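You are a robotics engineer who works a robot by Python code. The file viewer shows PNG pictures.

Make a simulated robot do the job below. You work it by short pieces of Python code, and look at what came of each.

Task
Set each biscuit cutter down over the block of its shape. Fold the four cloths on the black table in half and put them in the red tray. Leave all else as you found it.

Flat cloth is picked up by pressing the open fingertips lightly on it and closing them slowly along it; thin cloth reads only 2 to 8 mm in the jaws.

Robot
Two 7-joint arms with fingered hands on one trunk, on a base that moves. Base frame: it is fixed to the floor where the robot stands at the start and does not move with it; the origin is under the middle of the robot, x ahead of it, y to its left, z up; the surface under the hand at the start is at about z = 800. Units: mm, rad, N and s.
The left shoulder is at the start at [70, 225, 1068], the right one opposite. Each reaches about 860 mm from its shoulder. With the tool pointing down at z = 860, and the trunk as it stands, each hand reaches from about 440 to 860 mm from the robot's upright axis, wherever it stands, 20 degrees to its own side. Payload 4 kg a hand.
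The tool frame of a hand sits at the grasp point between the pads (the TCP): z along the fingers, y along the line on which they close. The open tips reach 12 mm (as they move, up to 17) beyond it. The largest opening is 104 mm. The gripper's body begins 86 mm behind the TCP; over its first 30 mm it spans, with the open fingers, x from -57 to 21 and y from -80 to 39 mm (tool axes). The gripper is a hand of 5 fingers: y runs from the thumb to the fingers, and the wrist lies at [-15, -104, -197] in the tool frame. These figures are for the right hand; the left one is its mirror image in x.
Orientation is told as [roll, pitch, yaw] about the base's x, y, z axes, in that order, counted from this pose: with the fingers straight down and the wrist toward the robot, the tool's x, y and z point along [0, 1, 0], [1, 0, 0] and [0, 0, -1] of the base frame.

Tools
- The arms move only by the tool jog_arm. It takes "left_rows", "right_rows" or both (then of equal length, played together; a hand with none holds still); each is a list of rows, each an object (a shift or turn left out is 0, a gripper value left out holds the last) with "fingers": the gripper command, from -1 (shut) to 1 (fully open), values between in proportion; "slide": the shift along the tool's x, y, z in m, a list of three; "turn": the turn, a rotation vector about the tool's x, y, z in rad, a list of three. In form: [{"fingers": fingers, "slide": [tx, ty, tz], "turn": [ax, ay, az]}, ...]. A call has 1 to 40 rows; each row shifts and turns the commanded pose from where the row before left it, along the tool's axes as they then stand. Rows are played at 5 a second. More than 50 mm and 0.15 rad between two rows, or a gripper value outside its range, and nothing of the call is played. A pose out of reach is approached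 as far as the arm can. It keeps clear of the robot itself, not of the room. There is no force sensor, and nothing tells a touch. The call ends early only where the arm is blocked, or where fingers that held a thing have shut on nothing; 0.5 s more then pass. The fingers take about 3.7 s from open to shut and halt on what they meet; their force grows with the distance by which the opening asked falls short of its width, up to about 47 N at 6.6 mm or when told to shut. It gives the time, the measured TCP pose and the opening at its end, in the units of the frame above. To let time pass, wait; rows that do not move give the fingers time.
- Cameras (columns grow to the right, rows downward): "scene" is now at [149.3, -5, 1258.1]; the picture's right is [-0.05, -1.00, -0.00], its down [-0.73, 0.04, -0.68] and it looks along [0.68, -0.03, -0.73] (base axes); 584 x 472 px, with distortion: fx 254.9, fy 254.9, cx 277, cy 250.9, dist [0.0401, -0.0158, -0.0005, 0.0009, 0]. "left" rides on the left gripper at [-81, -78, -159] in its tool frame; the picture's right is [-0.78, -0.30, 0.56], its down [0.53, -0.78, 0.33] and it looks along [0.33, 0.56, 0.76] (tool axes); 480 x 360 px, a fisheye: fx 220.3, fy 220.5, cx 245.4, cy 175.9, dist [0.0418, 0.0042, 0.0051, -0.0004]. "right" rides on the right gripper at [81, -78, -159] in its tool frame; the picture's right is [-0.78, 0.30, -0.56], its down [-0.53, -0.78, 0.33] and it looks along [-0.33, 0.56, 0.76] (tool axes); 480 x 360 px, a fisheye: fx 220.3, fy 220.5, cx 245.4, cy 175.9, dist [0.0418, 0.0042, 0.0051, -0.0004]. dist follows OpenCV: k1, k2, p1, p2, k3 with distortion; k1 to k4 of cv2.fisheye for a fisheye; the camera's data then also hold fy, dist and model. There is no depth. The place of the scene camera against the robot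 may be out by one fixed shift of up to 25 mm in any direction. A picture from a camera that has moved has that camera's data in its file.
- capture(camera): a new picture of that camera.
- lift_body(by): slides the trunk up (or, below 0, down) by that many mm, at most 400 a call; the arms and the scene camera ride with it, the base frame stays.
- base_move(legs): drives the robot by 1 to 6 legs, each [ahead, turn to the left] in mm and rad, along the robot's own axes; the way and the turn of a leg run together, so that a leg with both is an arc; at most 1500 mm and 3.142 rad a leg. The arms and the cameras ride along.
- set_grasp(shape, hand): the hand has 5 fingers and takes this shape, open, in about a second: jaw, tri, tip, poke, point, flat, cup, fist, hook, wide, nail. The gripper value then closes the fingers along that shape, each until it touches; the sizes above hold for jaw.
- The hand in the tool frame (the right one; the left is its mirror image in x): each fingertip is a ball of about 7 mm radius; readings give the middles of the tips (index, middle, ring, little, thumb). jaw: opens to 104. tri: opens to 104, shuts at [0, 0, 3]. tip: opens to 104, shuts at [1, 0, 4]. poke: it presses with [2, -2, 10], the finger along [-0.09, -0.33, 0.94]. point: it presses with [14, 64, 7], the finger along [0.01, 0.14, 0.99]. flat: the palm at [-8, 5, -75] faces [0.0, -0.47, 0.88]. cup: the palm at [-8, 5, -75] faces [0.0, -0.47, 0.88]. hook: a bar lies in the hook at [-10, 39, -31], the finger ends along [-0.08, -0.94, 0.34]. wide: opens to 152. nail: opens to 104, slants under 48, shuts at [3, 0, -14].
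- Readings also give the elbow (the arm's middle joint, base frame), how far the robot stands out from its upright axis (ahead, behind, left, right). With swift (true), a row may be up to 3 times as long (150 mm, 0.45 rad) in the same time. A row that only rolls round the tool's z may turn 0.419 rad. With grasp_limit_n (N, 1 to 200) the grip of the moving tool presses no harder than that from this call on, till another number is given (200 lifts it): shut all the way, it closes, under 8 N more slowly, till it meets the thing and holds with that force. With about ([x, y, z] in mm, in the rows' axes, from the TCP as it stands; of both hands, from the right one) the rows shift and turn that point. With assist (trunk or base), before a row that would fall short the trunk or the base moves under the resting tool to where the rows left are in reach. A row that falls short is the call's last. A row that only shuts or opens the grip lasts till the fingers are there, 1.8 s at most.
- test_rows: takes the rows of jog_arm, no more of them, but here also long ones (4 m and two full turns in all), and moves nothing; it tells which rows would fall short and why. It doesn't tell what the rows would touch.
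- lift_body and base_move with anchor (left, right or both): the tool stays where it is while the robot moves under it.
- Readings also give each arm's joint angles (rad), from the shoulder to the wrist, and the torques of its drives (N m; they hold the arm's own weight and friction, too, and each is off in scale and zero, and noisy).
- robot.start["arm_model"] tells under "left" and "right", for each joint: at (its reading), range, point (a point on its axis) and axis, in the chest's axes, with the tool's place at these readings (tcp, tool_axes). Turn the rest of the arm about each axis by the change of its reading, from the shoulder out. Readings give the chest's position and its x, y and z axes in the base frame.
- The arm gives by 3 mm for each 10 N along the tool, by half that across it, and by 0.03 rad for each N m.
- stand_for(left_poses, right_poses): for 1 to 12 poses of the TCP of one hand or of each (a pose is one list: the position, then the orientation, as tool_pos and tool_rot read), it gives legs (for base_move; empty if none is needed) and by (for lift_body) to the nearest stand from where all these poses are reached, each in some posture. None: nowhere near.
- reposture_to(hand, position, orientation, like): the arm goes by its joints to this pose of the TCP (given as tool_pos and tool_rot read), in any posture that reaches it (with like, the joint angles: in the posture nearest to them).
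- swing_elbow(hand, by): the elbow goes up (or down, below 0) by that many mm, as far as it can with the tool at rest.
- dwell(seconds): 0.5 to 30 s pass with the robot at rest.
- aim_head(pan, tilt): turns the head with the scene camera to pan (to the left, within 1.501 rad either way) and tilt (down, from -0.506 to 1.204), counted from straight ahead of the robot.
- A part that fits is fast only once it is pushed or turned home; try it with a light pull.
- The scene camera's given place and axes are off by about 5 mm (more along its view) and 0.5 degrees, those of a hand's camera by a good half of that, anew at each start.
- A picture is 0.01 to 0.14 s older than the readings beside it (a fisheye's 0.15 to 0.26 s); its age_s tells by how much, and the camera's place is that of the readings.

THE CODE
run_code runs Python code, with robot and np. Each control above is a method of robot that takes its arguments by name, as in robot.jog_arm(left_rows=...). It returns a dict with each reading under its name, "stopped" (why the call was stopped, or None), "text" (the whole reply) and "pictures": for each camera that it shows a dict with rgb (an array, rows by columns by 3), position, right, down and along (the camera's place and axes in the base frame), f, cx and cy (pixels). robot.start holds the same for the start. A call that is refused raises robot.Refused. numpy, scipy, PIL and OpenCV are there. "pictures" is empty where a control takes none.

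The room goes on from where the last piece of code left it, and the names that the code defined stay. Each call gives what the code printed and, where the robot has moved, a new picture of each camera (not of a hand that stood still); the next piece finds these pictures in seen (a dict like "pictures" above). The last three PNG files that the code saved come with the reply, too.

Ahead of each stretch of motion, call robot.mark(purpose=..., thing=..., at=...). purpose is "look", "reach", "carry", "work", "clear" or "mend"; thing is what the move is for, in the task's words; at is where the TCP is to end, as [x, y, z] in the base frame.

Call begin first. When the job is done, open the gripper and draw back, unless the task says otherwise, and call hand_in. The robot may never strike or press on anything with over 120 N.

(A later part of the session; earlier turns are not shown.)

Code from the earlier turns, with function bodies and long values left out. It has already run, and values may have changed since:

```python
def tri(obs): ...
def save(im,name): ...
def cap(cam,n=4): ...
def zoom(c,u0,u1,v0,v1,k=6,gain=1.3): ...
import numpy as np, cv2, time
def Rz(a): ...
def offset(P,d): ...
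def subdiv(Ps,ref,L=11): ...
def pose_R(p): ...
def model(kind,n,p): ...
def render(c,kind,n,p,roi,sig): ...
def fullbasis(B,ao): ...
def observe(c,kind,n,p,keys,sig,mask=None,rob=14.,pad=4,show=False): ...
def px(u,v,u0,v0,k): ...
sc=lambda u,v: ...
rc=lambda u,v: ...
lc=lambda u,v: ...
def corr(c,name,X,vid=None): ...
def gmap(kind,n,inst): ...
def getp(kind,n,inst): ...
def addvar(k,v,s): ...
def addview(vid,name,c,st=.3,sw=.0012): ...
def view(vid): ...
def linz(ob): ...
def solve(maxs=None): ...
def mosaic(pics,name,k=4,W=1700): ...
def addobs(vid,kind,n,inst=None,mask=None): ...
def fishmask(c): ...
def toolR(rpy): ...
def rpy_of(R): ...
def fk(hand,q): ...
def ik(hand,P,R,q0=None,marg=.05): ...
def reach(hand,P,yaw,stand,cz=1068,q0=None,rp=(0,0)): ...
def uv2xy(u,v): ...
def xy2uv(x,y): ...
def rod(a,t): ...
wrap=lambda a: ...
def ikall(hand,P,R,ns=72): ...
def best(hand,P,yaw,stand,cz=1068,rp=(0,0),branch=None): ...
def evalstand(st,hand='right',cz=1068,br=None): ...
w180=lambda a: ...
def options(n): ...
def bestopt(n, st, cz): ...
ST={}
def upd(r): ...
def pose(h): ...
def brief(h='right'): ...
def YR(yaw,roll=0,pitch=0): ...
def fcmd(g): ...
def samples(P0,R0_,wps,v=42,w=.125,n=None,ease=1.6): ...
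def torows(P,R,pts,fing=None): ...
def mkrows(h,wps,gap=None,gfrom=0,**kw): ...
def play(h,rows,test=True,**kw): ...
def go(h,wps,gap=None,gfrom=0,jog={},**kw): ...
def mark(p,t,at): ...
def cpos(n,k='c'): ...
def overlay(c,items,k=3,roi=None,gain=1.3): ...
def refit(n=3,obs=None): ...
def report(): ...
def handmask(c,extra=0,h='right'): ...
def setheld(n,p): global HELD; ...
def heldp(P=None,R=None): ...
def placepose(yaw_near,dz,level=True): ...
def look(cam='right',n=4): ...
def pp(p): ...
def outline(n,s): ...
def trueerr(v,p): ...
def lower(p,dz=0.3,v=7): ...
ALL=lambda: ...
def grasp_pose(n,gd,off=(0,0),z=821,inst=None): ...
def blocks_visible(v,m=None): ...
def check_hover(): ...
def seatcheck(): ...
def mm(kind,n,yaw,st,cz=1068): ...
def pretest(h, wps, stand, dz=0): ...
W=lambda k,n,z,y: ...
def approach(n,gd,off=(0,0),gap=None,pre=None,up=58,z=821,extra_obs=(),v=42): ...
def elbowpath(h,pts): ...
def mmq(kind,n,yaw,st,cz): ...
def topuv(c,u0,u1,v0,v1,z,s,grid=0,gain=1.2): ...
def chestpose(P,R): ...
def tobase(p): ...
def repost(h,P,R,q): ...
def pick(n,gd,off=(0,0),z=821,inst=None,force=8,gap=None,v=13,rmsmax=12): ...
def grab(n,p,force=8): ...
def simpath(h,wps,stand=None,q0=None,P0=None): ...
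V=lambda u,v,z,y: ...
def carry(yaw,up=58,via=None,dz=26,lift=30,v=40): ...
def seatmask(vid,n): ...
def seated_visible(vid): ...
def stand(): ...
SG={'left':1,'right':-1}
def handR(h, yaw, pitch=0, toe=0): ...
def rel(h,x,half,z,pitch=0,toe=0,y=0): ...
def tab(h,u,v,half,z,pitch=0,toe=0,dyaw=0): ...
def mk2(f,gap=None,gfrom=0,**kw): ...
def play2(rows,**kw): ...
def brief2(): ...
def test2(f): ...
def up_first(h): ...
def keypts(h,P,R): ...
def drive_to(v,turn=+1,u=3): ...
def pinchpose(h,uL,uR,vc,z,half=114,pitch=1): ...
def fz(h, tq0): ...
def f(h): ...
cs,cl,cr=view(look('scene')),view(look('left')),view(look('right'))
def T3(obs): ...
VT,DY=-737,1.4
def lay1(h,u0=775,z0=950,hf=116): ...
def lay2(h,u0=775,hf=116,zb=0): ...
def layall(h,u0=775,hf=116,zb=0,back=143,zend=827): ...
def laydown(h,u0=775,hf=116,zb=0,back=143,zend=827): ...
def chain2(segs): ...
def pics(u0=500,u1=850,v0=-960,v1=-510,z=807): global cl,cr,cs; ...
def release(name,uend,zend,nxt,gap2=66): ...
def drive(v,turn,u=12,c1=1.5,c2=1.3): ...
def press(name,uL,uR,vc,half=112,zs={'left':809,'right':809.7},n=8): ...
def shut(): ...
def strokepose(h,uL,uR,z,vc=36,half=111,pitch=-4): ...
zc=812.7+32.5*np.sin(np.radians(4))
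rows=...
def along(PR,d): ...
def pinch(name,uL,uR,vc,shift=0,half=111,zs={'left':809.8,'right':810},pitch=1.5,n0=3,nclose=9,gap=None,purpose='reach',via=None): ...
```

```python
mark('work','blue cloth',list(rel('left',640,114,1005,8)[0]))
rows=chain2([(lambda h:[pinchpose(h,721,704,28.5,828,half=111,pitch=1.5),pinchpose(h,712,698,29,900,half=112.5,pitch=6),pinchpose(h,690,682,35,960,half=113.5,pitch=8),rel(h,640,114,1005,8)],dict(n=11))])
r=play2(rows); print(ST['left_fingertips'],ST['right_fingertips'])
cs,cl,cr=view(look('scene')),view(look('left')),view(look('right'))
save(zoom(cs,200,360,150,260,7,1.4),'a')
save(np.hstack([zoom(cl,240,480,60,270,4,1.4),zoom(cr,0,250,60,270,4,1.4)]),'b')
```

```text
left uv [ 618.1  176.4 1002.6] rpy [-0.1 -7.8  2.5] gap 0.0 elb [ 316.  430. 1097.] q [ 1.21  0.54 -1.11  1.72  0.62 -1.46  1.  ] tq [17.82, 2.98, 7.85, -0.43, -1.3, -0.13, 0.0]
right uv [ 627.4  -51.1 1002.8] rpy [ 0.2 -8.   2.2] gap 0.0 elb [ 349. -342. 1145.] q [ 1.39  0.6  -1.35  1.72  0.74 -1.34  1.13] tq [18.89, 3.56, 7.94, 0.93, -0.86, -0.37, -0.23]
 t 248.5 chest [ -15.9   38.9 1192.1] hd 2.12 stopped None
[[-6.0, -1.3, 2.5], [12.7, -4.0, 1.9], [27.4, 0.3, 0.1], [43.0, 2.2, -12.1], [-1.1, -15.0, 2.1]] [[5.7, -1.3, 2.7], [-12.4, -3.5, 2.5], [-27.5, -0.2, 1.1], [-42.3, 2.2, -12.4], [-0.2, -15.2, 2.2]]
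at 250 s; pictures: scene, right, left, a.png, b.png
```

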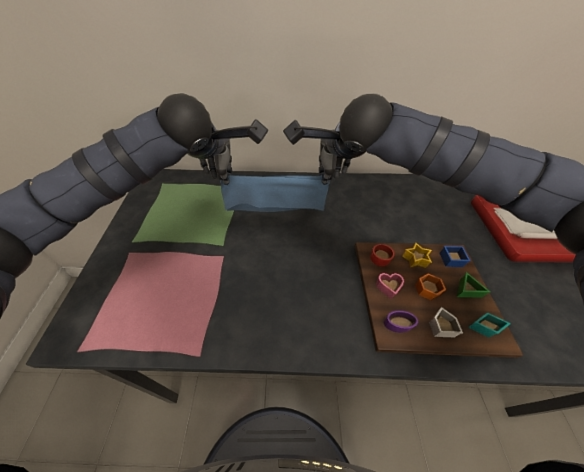

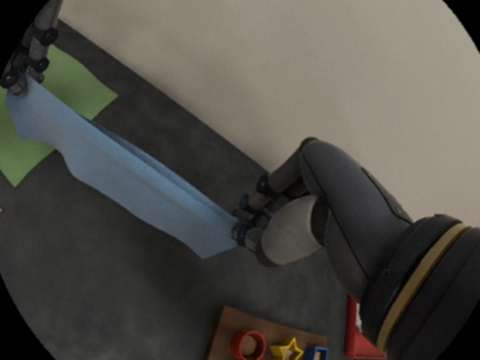

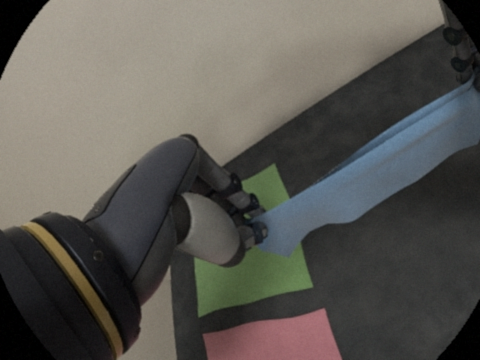

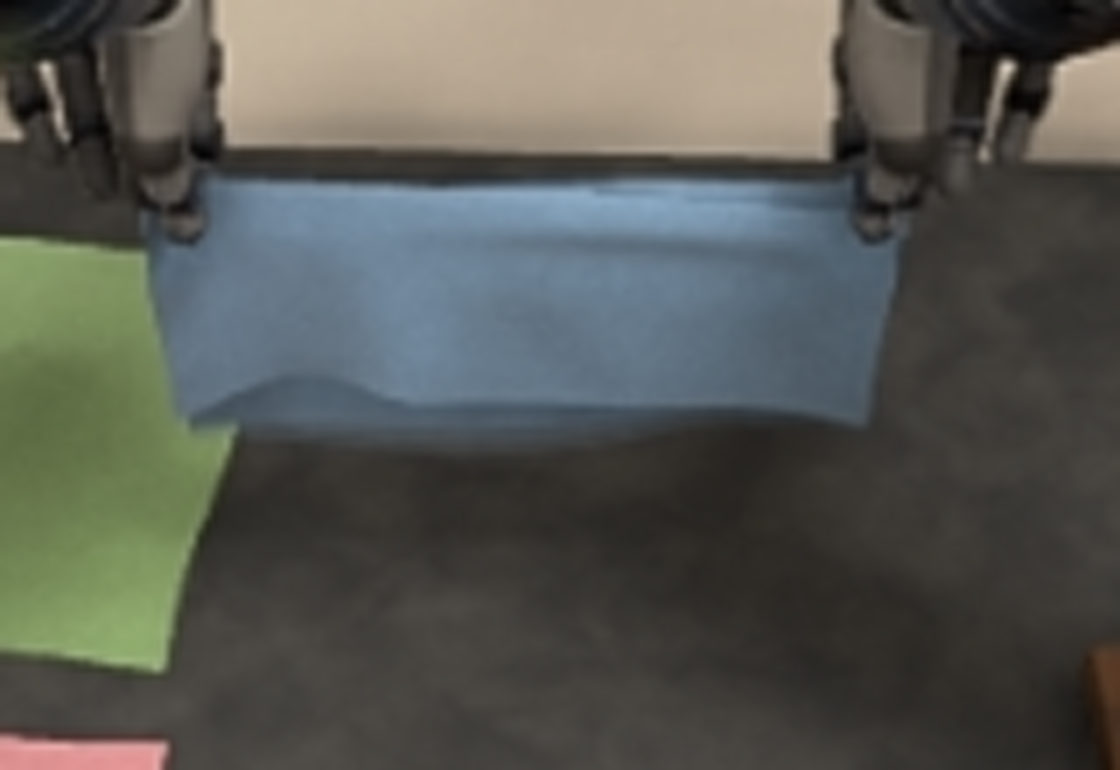

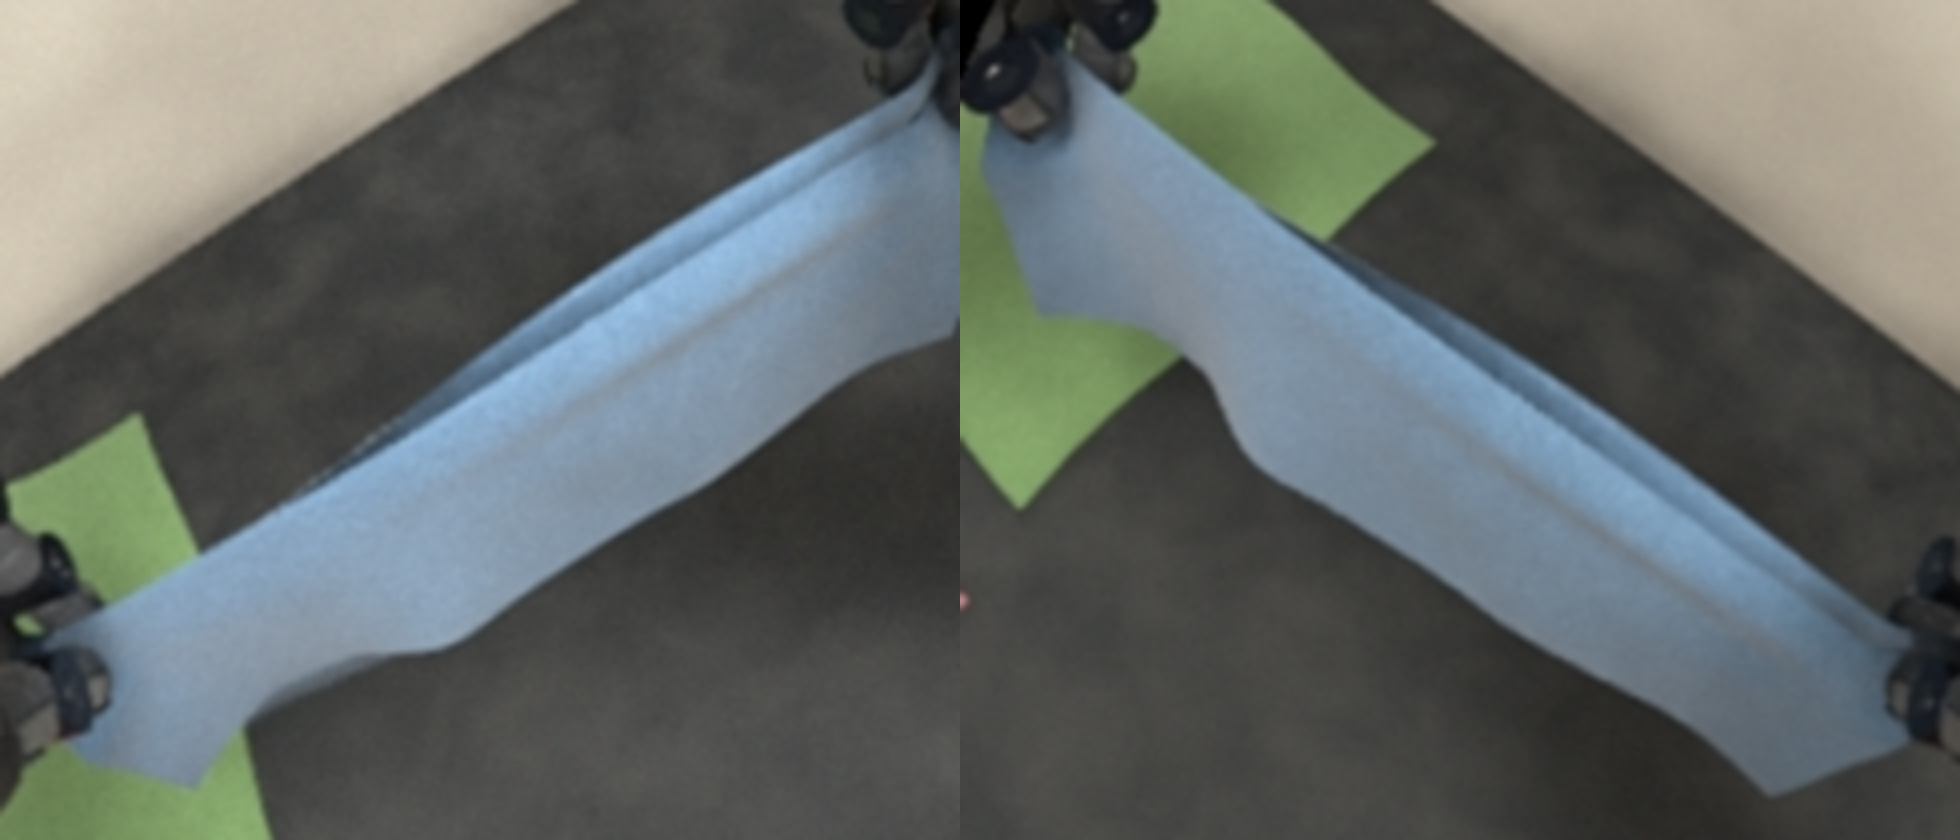

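```python
print(T3([(cs,px(190,425,200,150,7)),(cl,px(195,788,240,60,4)),(cr,px(1040-960,315,0,60,4))]))
print(T3([(cs,px(868,428,200,150,7)),(cr,px(1772-960,797,0,60,4))]))
mark('carry','blue cloth',list(tab('left',655,-737,114,1003)[0]))
r=drive(-737,-1,u=15,c1=0.5,c2=0)
print(ST['left_fingertips'],ST['right_fingertips'])
cs,cl,cr=view(look('scene')),view(look('left')),view(look('right'))
save(zoom(cs,180,380,150,280,6,1.4),'a')
save(np.hstack([topuv(cl,500,850,-960,-510,807,2.0,grid=50),topuv(cr,500,850,-960,-510,807,2.0,grid=50)]),'b')
```

```text
(array([599.9, 189.1, 910.6]), [array([-0.9, -0.7]), array([1. , 0.1]), array([0.6, 1.3])])
(array([606.3, -62.7, 909.1]), [array([ 0.3, -0.1]), array([-0.7, -0.1])])
[[0.0, -1.559358370625688], [776.5062380680172, 0.0], [0.0, 1.5310409310157491]]
left uv [ 662.9 -632.5 1001.6] rpy [ 0.3 -7.7  0.1] gap 0.0 elb [ 372. -367. 1097.] q [ 1.21  0.53 -1.11  1.71  0.62 -1.46  1.  ] tq [17.39, 2.92, 7.12, -0.02, -1.25, -0.13, -0.03]
right uv [ 661.6 -860.5 1001.8] rpy [ 0.2 -7.9 -0.3] gap 0.0 elb [  370. -1138.  1144.] q [ 1.38  0.59 -1.35  1.71  0.74 -1.34  1.13] tq [18.57, 3.26, 7.93, 1.03, -0.95, -0.21, -0.18]
 t 261.5 chest [  22.3 -742.8 1192. ] hd -0.37 stopped None
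[[-6.4, 0.3, 3.4], [12.7, -4.0, 1.9], [27.4, 0.3, 0.1], [43.0, 2.2, -12.1], [-1.3, -13.8, 1.5]] [[5.7, -1.3, 2.7], [-12.4, -3.5, 2.5], [-27.5, -0.2, 1.1], [-42.3, 2.2, -12.4], [0.3, -14.0, 0.7]]
at 262 s; pictures: scene, right, left, a.png, b.png
```

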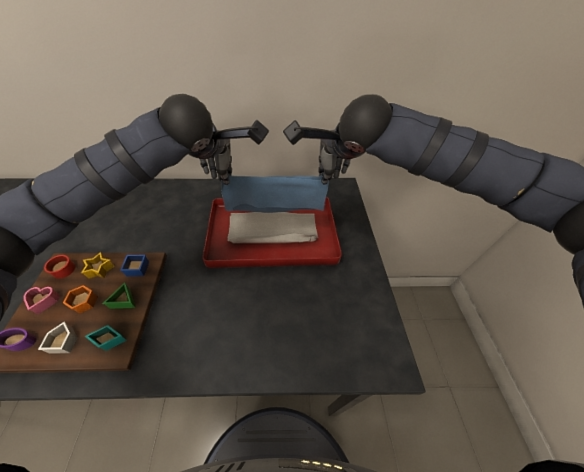

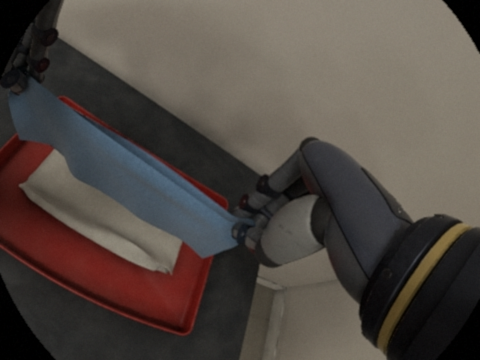

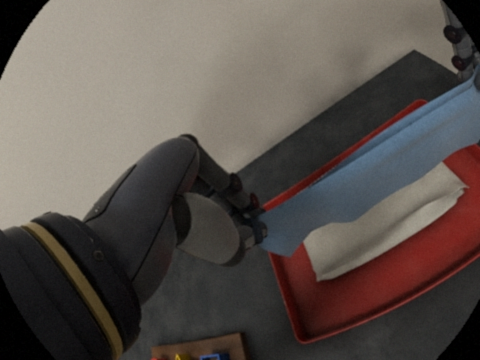

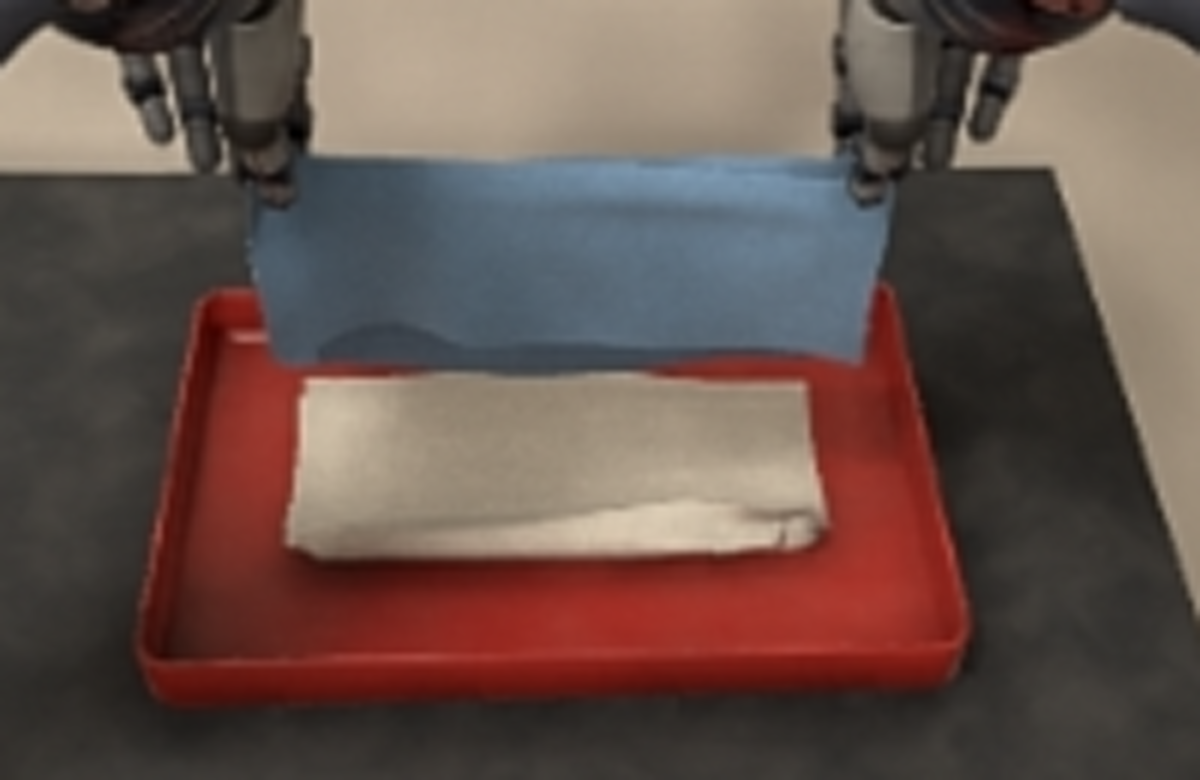

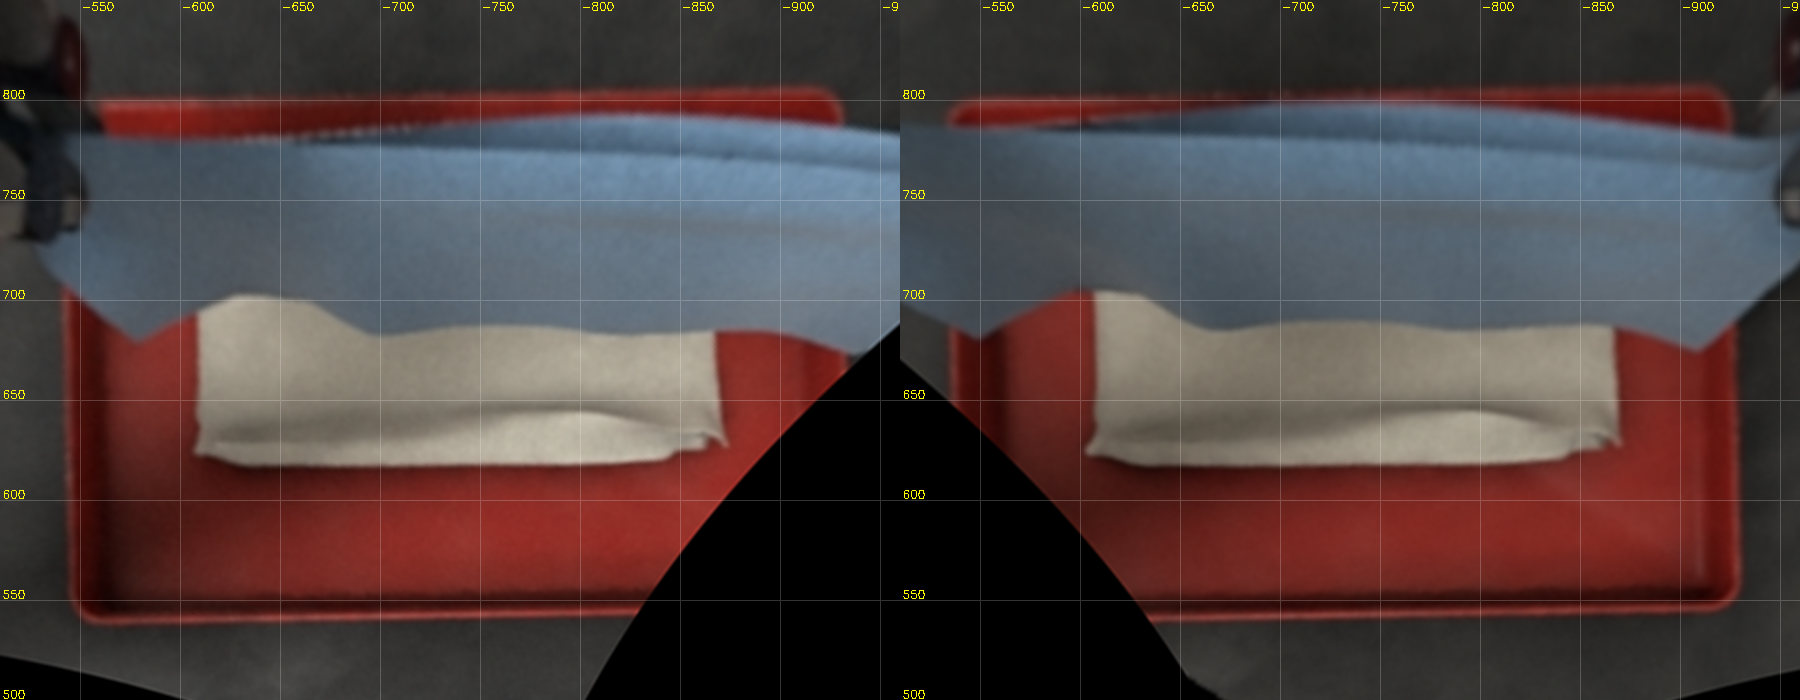

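```python
def lay(name,u0,z0,uend,zend,hf=114,n1=6,n2=11,mid=None):
    a=lambda h:([mid(h)] if mid else [])+[tab(h,u0-10,VT,hf,z0+22,13,0,DY),tab(h,u0,VT,hf,z0,15,0,DY)]
    du,dz=u0-uend,z0-zend
    b=lambda h:[tab(h,u0-0.17*du,VT,hf,z0-0.2*dz,17,0,DY),tab(h,u0-0.6*du,VT,hf,z0-0.68*dz,22,0,DY),tab(h,uend,VT,hf,zend,25,0,DY)]
    mark('carry',name,list(b('left')[-1][0]))
    rows=chain2([(a,dict(n=n1)),(b,dict(n=n2))]); print([round(np.linalg.norm(x['slide'])*1000) for x in rows['right_rows']])
    r=play2(rows); print(ST['left_fingertips'],ST['right_fingertips']); return r
r=lay('blue cloth',742,938,606,830,n1=5)
pics()
```

```text
[12, 29, 29, 29, 12, 8, 18, 18, 18, 18, 18, 18, 18, 18, 18, 8]
left uv [ 603.3 -623.4  830.5] rpy [ -0.  -25.    1.3] gap 0.0 elb [ 283. -337.  990.] q [ 0.72  0.64 -1.26  1.87 -0.18 -1.2   1.4 ] tq [12.51, 3.51, 5.86, 1.73, -0.83, -0.38, -0.11]
right uv [ 608.6 -850.6  830.1] rpy [  0.1 -24.8   1.1] gap 0.0 elb [  312. -1150.  1027.] q [ 0.93  0.64 -1.5   1.83 -0.12 -1.17  1.55] tq [14.97, 4.21, 6.34, 3.5, -0.69, -0.56, -0.13]
 t 265.3 chest [  21.9 -742.5 1192.3] hd -0.4 stopped None
[[-6.4, 0.3, 3.4], [12.7, -4.0, 1.9], [27.4, 0.3, 0.1], [43.0, 2.2, -12.1], [-1.3, -13.8, 1.5]] [[5.7, -1.3, 2.7], [-12.4, -3.5, 2.5], [-27.5, -0.2, 1.1], [-42.3, 2.2, -12.4], [0.3, -14.0, 0.7]]
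at 265 s; pictures: scene, right, left, a.png, b.png, c.png
```

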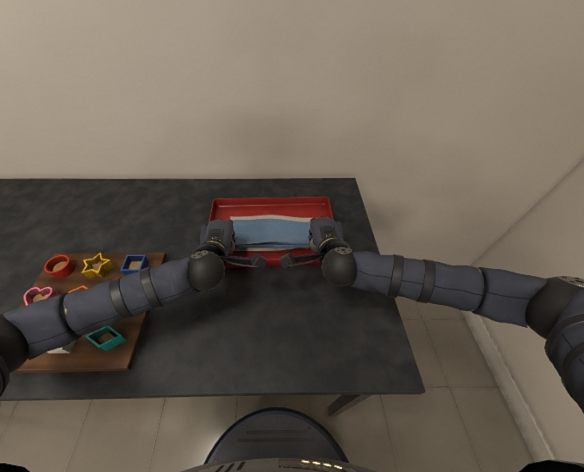

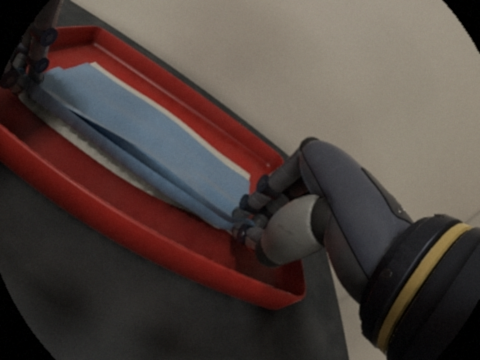

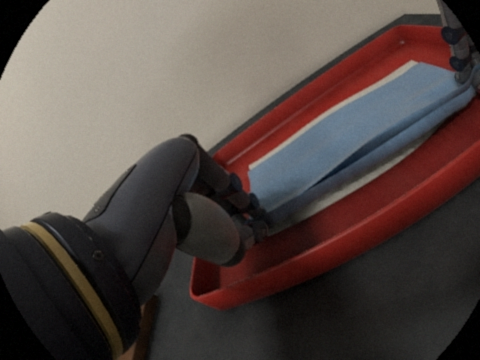

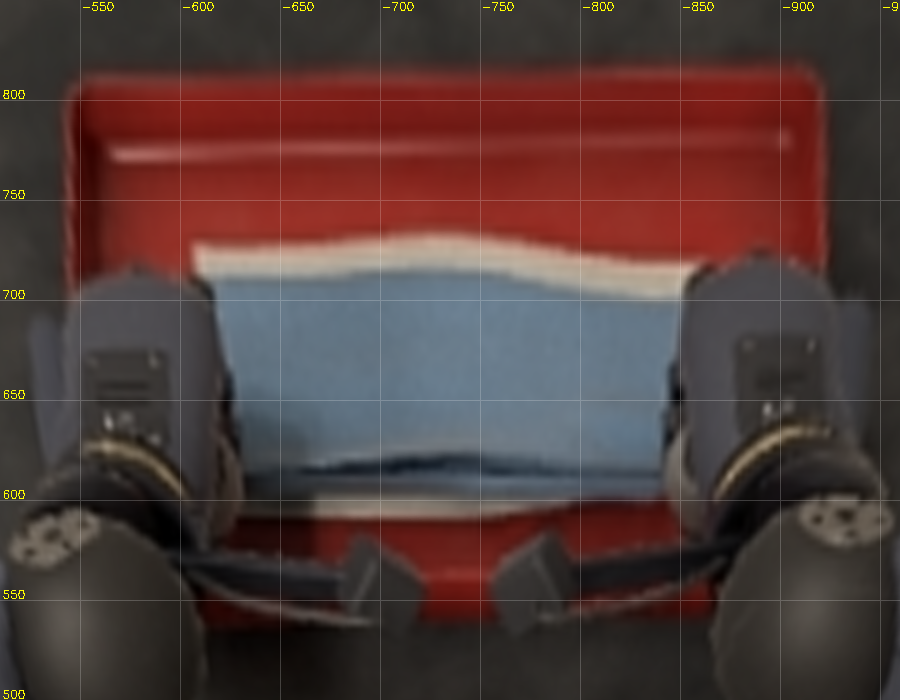

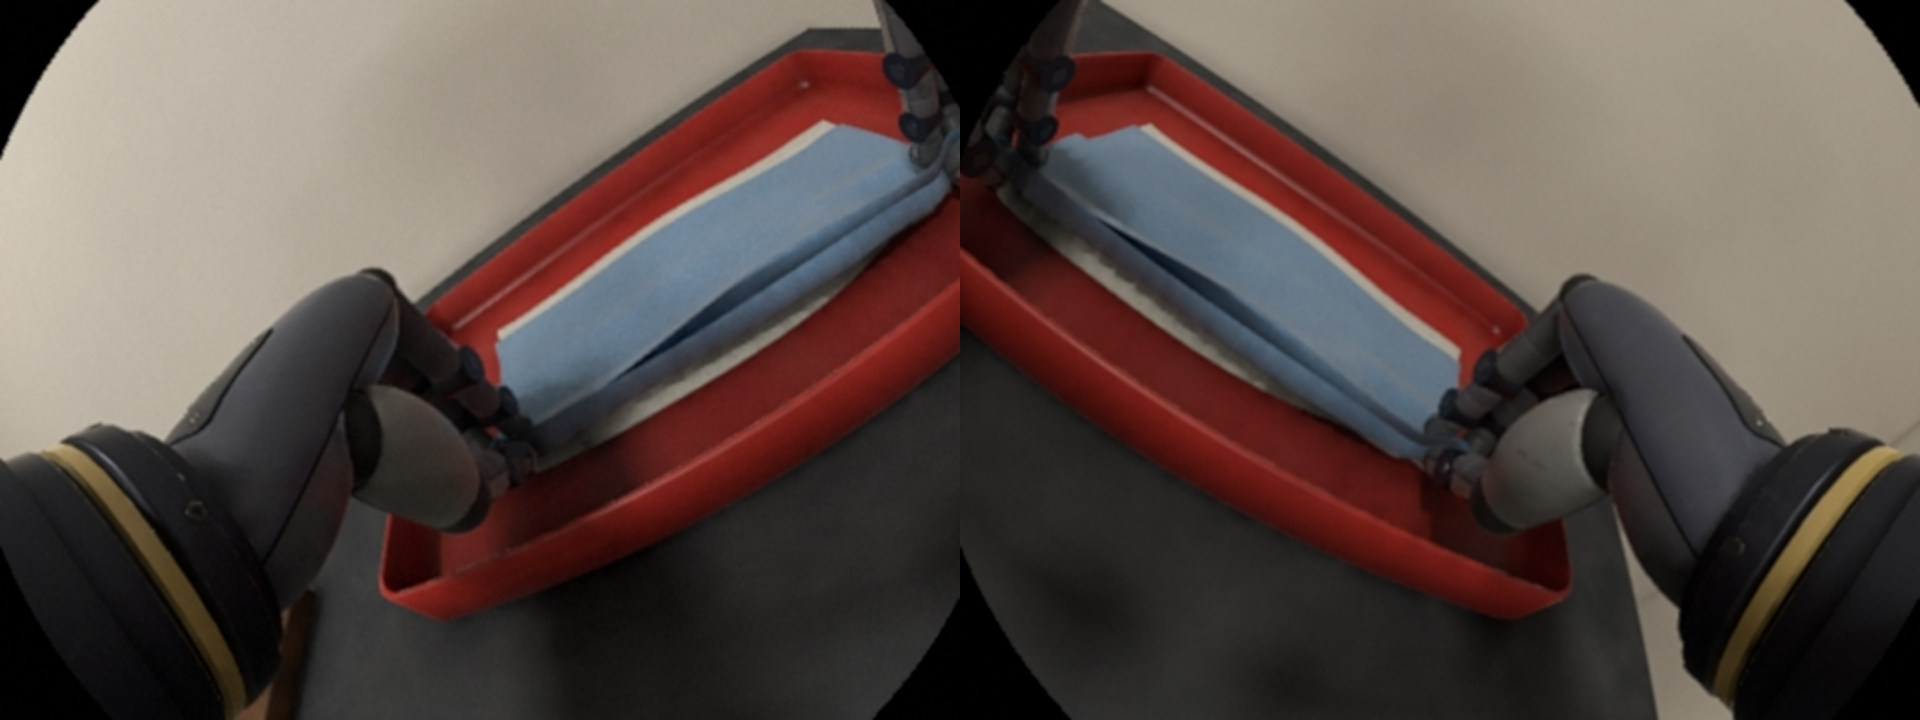

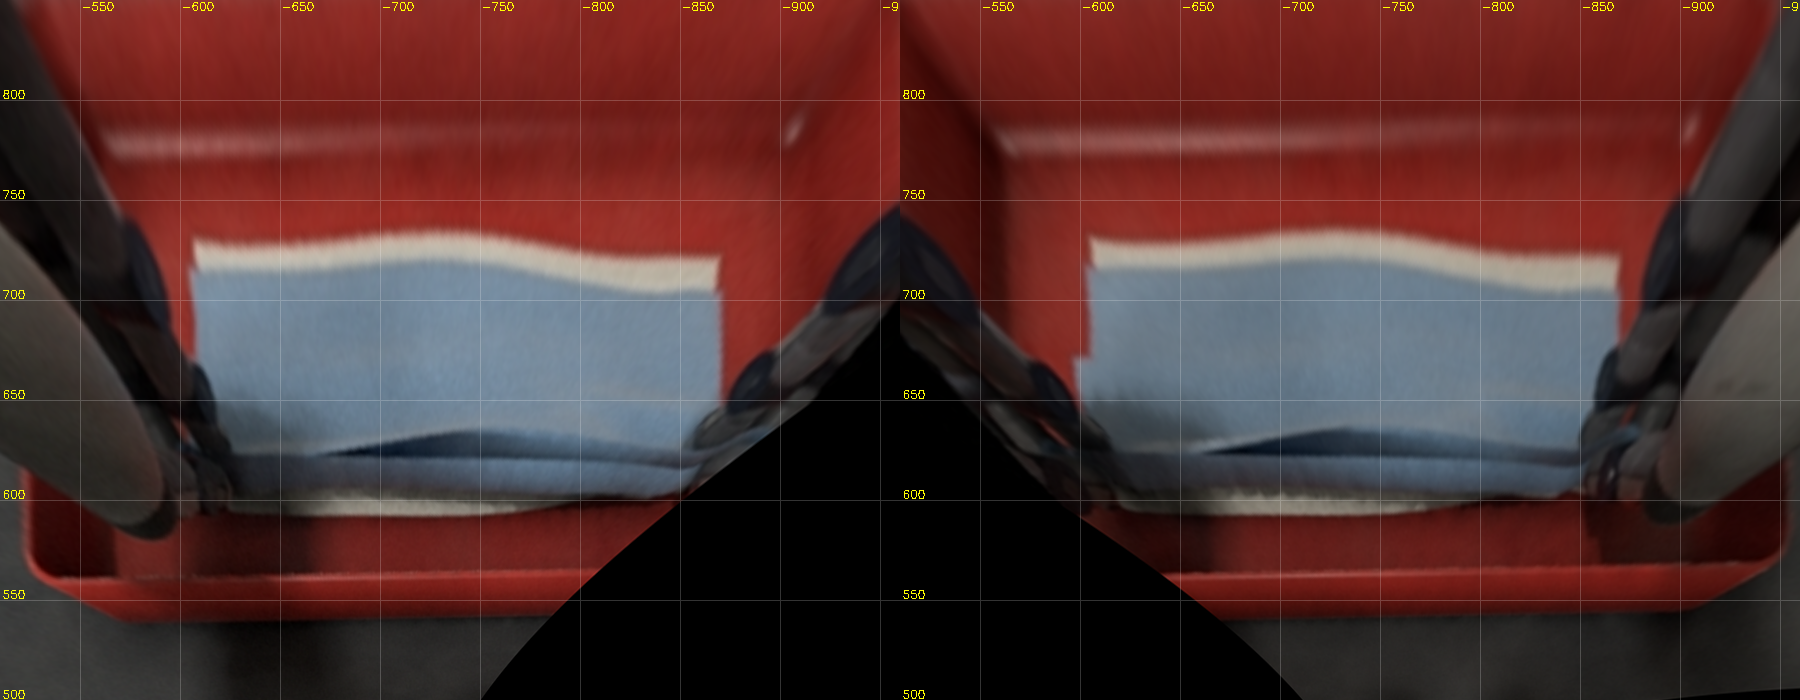

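```python
hf=114
mark('mend','blue cloth',list(tab('left',735,VT,hf,829,0,0,DY)[0]))
up=lambda h:[tab(h,650,VT,hf,875,18,0,DY),tab(h,672,VT,hf,925,10,0,DY),tab(h,665,VT,hf,952,6,0,DY),tab(h,645,VT,hf,955,4,0,DY)]
rows=chain2([(up,dict(n=9))])
print(test2(lambda h:up(h)+[tab(h,660,VT,hf,925,2,0,DY),tab(h,735,VT,hf,829,-3,0,DY),tab(h,750,VT,hf,835,-3,0,DY)]))
r=play2(rows); print(ST['left_fingertips'],ST['right_fingertips'])
cs,cl,cr=view(look('scene')),view(look('left')),view(look('right'))
save(zoom(cs,180,380,160,290,6,1.4),'a')
save(np.hstack([zoom(cl,180,480,60,330,3,1.4),zoom(cr,0,300,60,330,3,1.4)]),'b')
```

```text
every row is in reach
left uv [ 641.8 -623.3  954.7] rpy [ 0.1 -4.2  1.4] gap 0.0 elb [ 358. -358. 1073.] q [ 1.12  0.56 -1.11  1.75  0.6  -1.46  1.03] tq [16.05, 3.19, 7.1, 0.02, -1.13, -0.12, -0.02]
right uv [ 647.3 -851.   955.8] rpy [-0.  -4.5  1.3] gap 0.0 elb [  367. -1133.  1119.] q [ 1.3   0.58 -1.35  1.71  0.71 -1.32  1.12] tq [19.2, 2.97, 7.75, 1.26, -0.82, -0.24, -0.17]
 t 267.4 chest [  22.1 -742.5 1192. ] hd -0.4 stopped None
[[-6.4, 0.3, 3.4], [12.3, -4.8, 2.5], [27.4, 0.3, 0.1], [43.0, 2.2, -12.1], [-1.3, -13.8, 1.5]] [[5.7, -1.3, 2.7], [-12.4, -3.5, 2.5], [-27.5, -0.2, 1.1], [-42.3, 2.2, -12.4], [0.3, -14.0, 0.7]]
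at 269 s; pictures: scene, right, left, a.png, b.png
```

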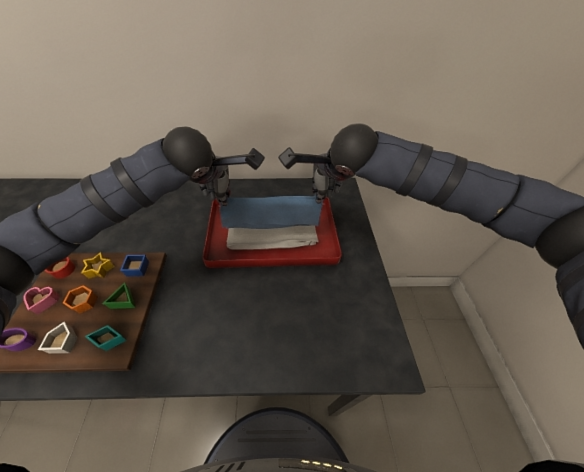

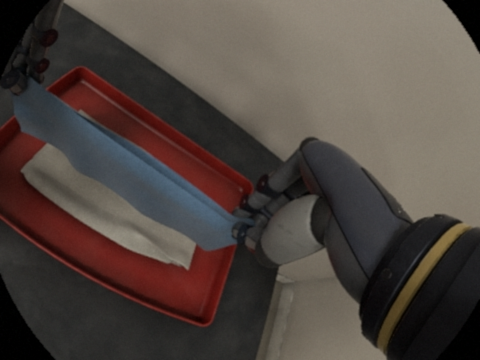

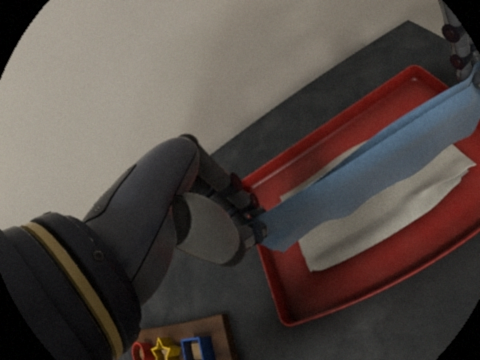

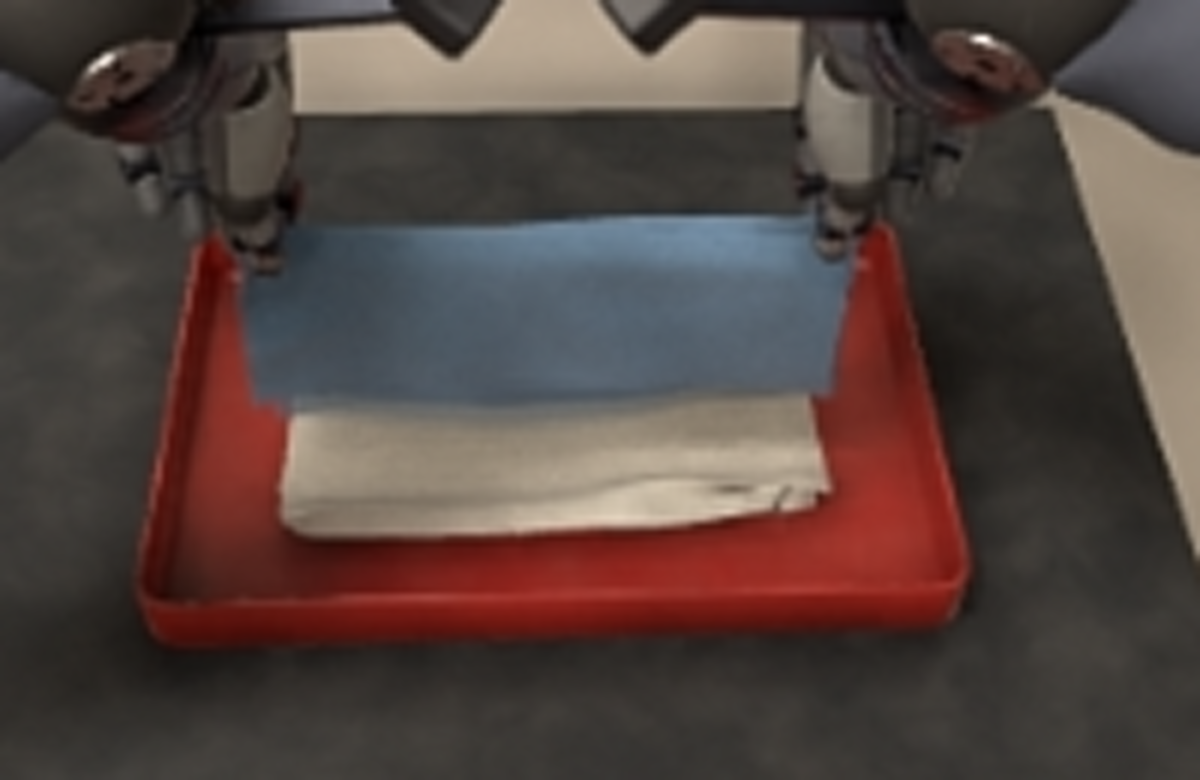

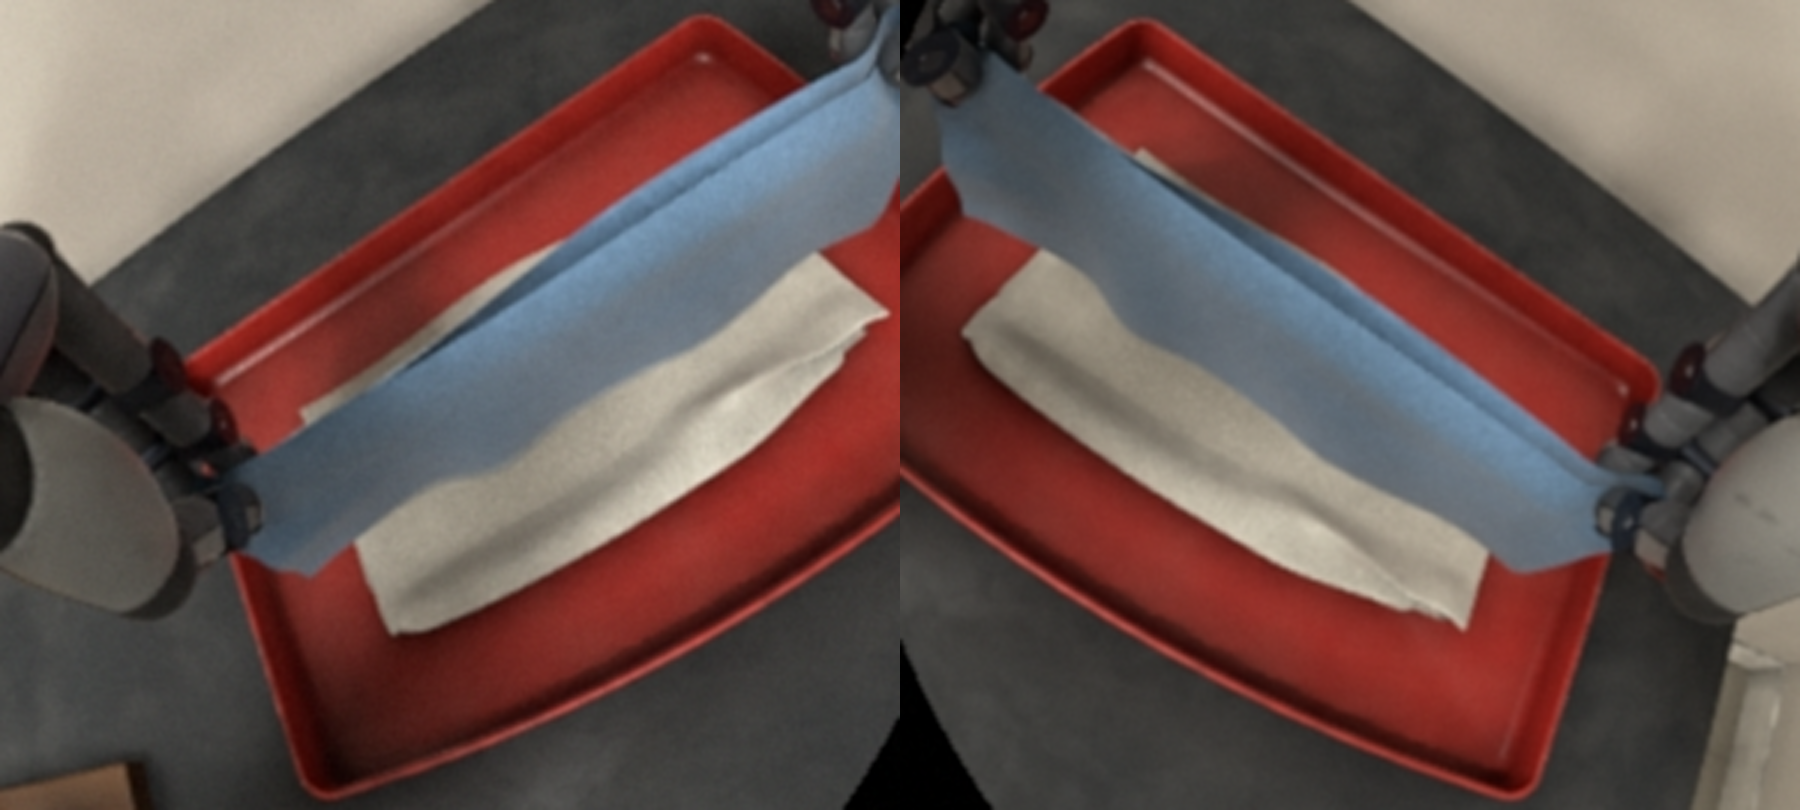

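```python
hf=114
P,_=pose('left'); print(np.round(xy2uv(*P[:2])),P[2])
assert abs(P[2]-955)<5
mark('carry','blue cloth',list(tab('left',737,VT,hf,827,-3,0,DY)[0]))
dn=lambda h:[tab(h,653,VT,hf,930,3,0,DY),tab(h,664,VT,hf,905,2,0,DY),tab(h,702,VT,hf,862,-1,0,DY),tab(h,737,VT,hf,827,-3,0,DY)]
rows=chain2([(dn,dict(n=12))])
r=play2(rows); print(ST['left_fingertips'],ST['right_fingertips'])
pics()
```

```text
[ 642. -623.] 954.7
left uv [ 733.8 -623.6  827.9] rpy [-0.2  3.2  1.6] gap 0.0 elb [ 382. -439. 1051.] q [ 1.09  0.3  -1.16  1.02  0.65 -1.09  0.78] tq [18.37, 2.38, 5.4, 1.02, -0.94, 0.18, -0.01]
right uv [ 739.3 -850.9  826.6] rpy [0.  3.2 1.8] gap 0.0 elb [  392. -1040.  1079.] q [ 1.2   0.27 -1.38  0.94  0.83 -0.97  0.78] tq [20.99, 2.12, 5.84, 1.87, -0.73, 0.11, -0.14]
 t 272.4 chest [  21.6 -742.4 1192. ] hd -0.4 stopped None
[[-6.4, 0.3, 3.4], [12.3, -4.8, 2.5], [27.4, 0.3, 0.1], [43.0, 2.2, -12.1], [-1.3, -13.8, 1.5]] [[5.7, -1.3, 2.7], [-12.4, -3.5, 2.5], [-27.5, -0.2, 1.1], [-42.3, 2.2, -12.4], [0.3, -14.0, 0.7]]
at 272 s; pictures: scene, right, left, a.png, b.png, c.png
```

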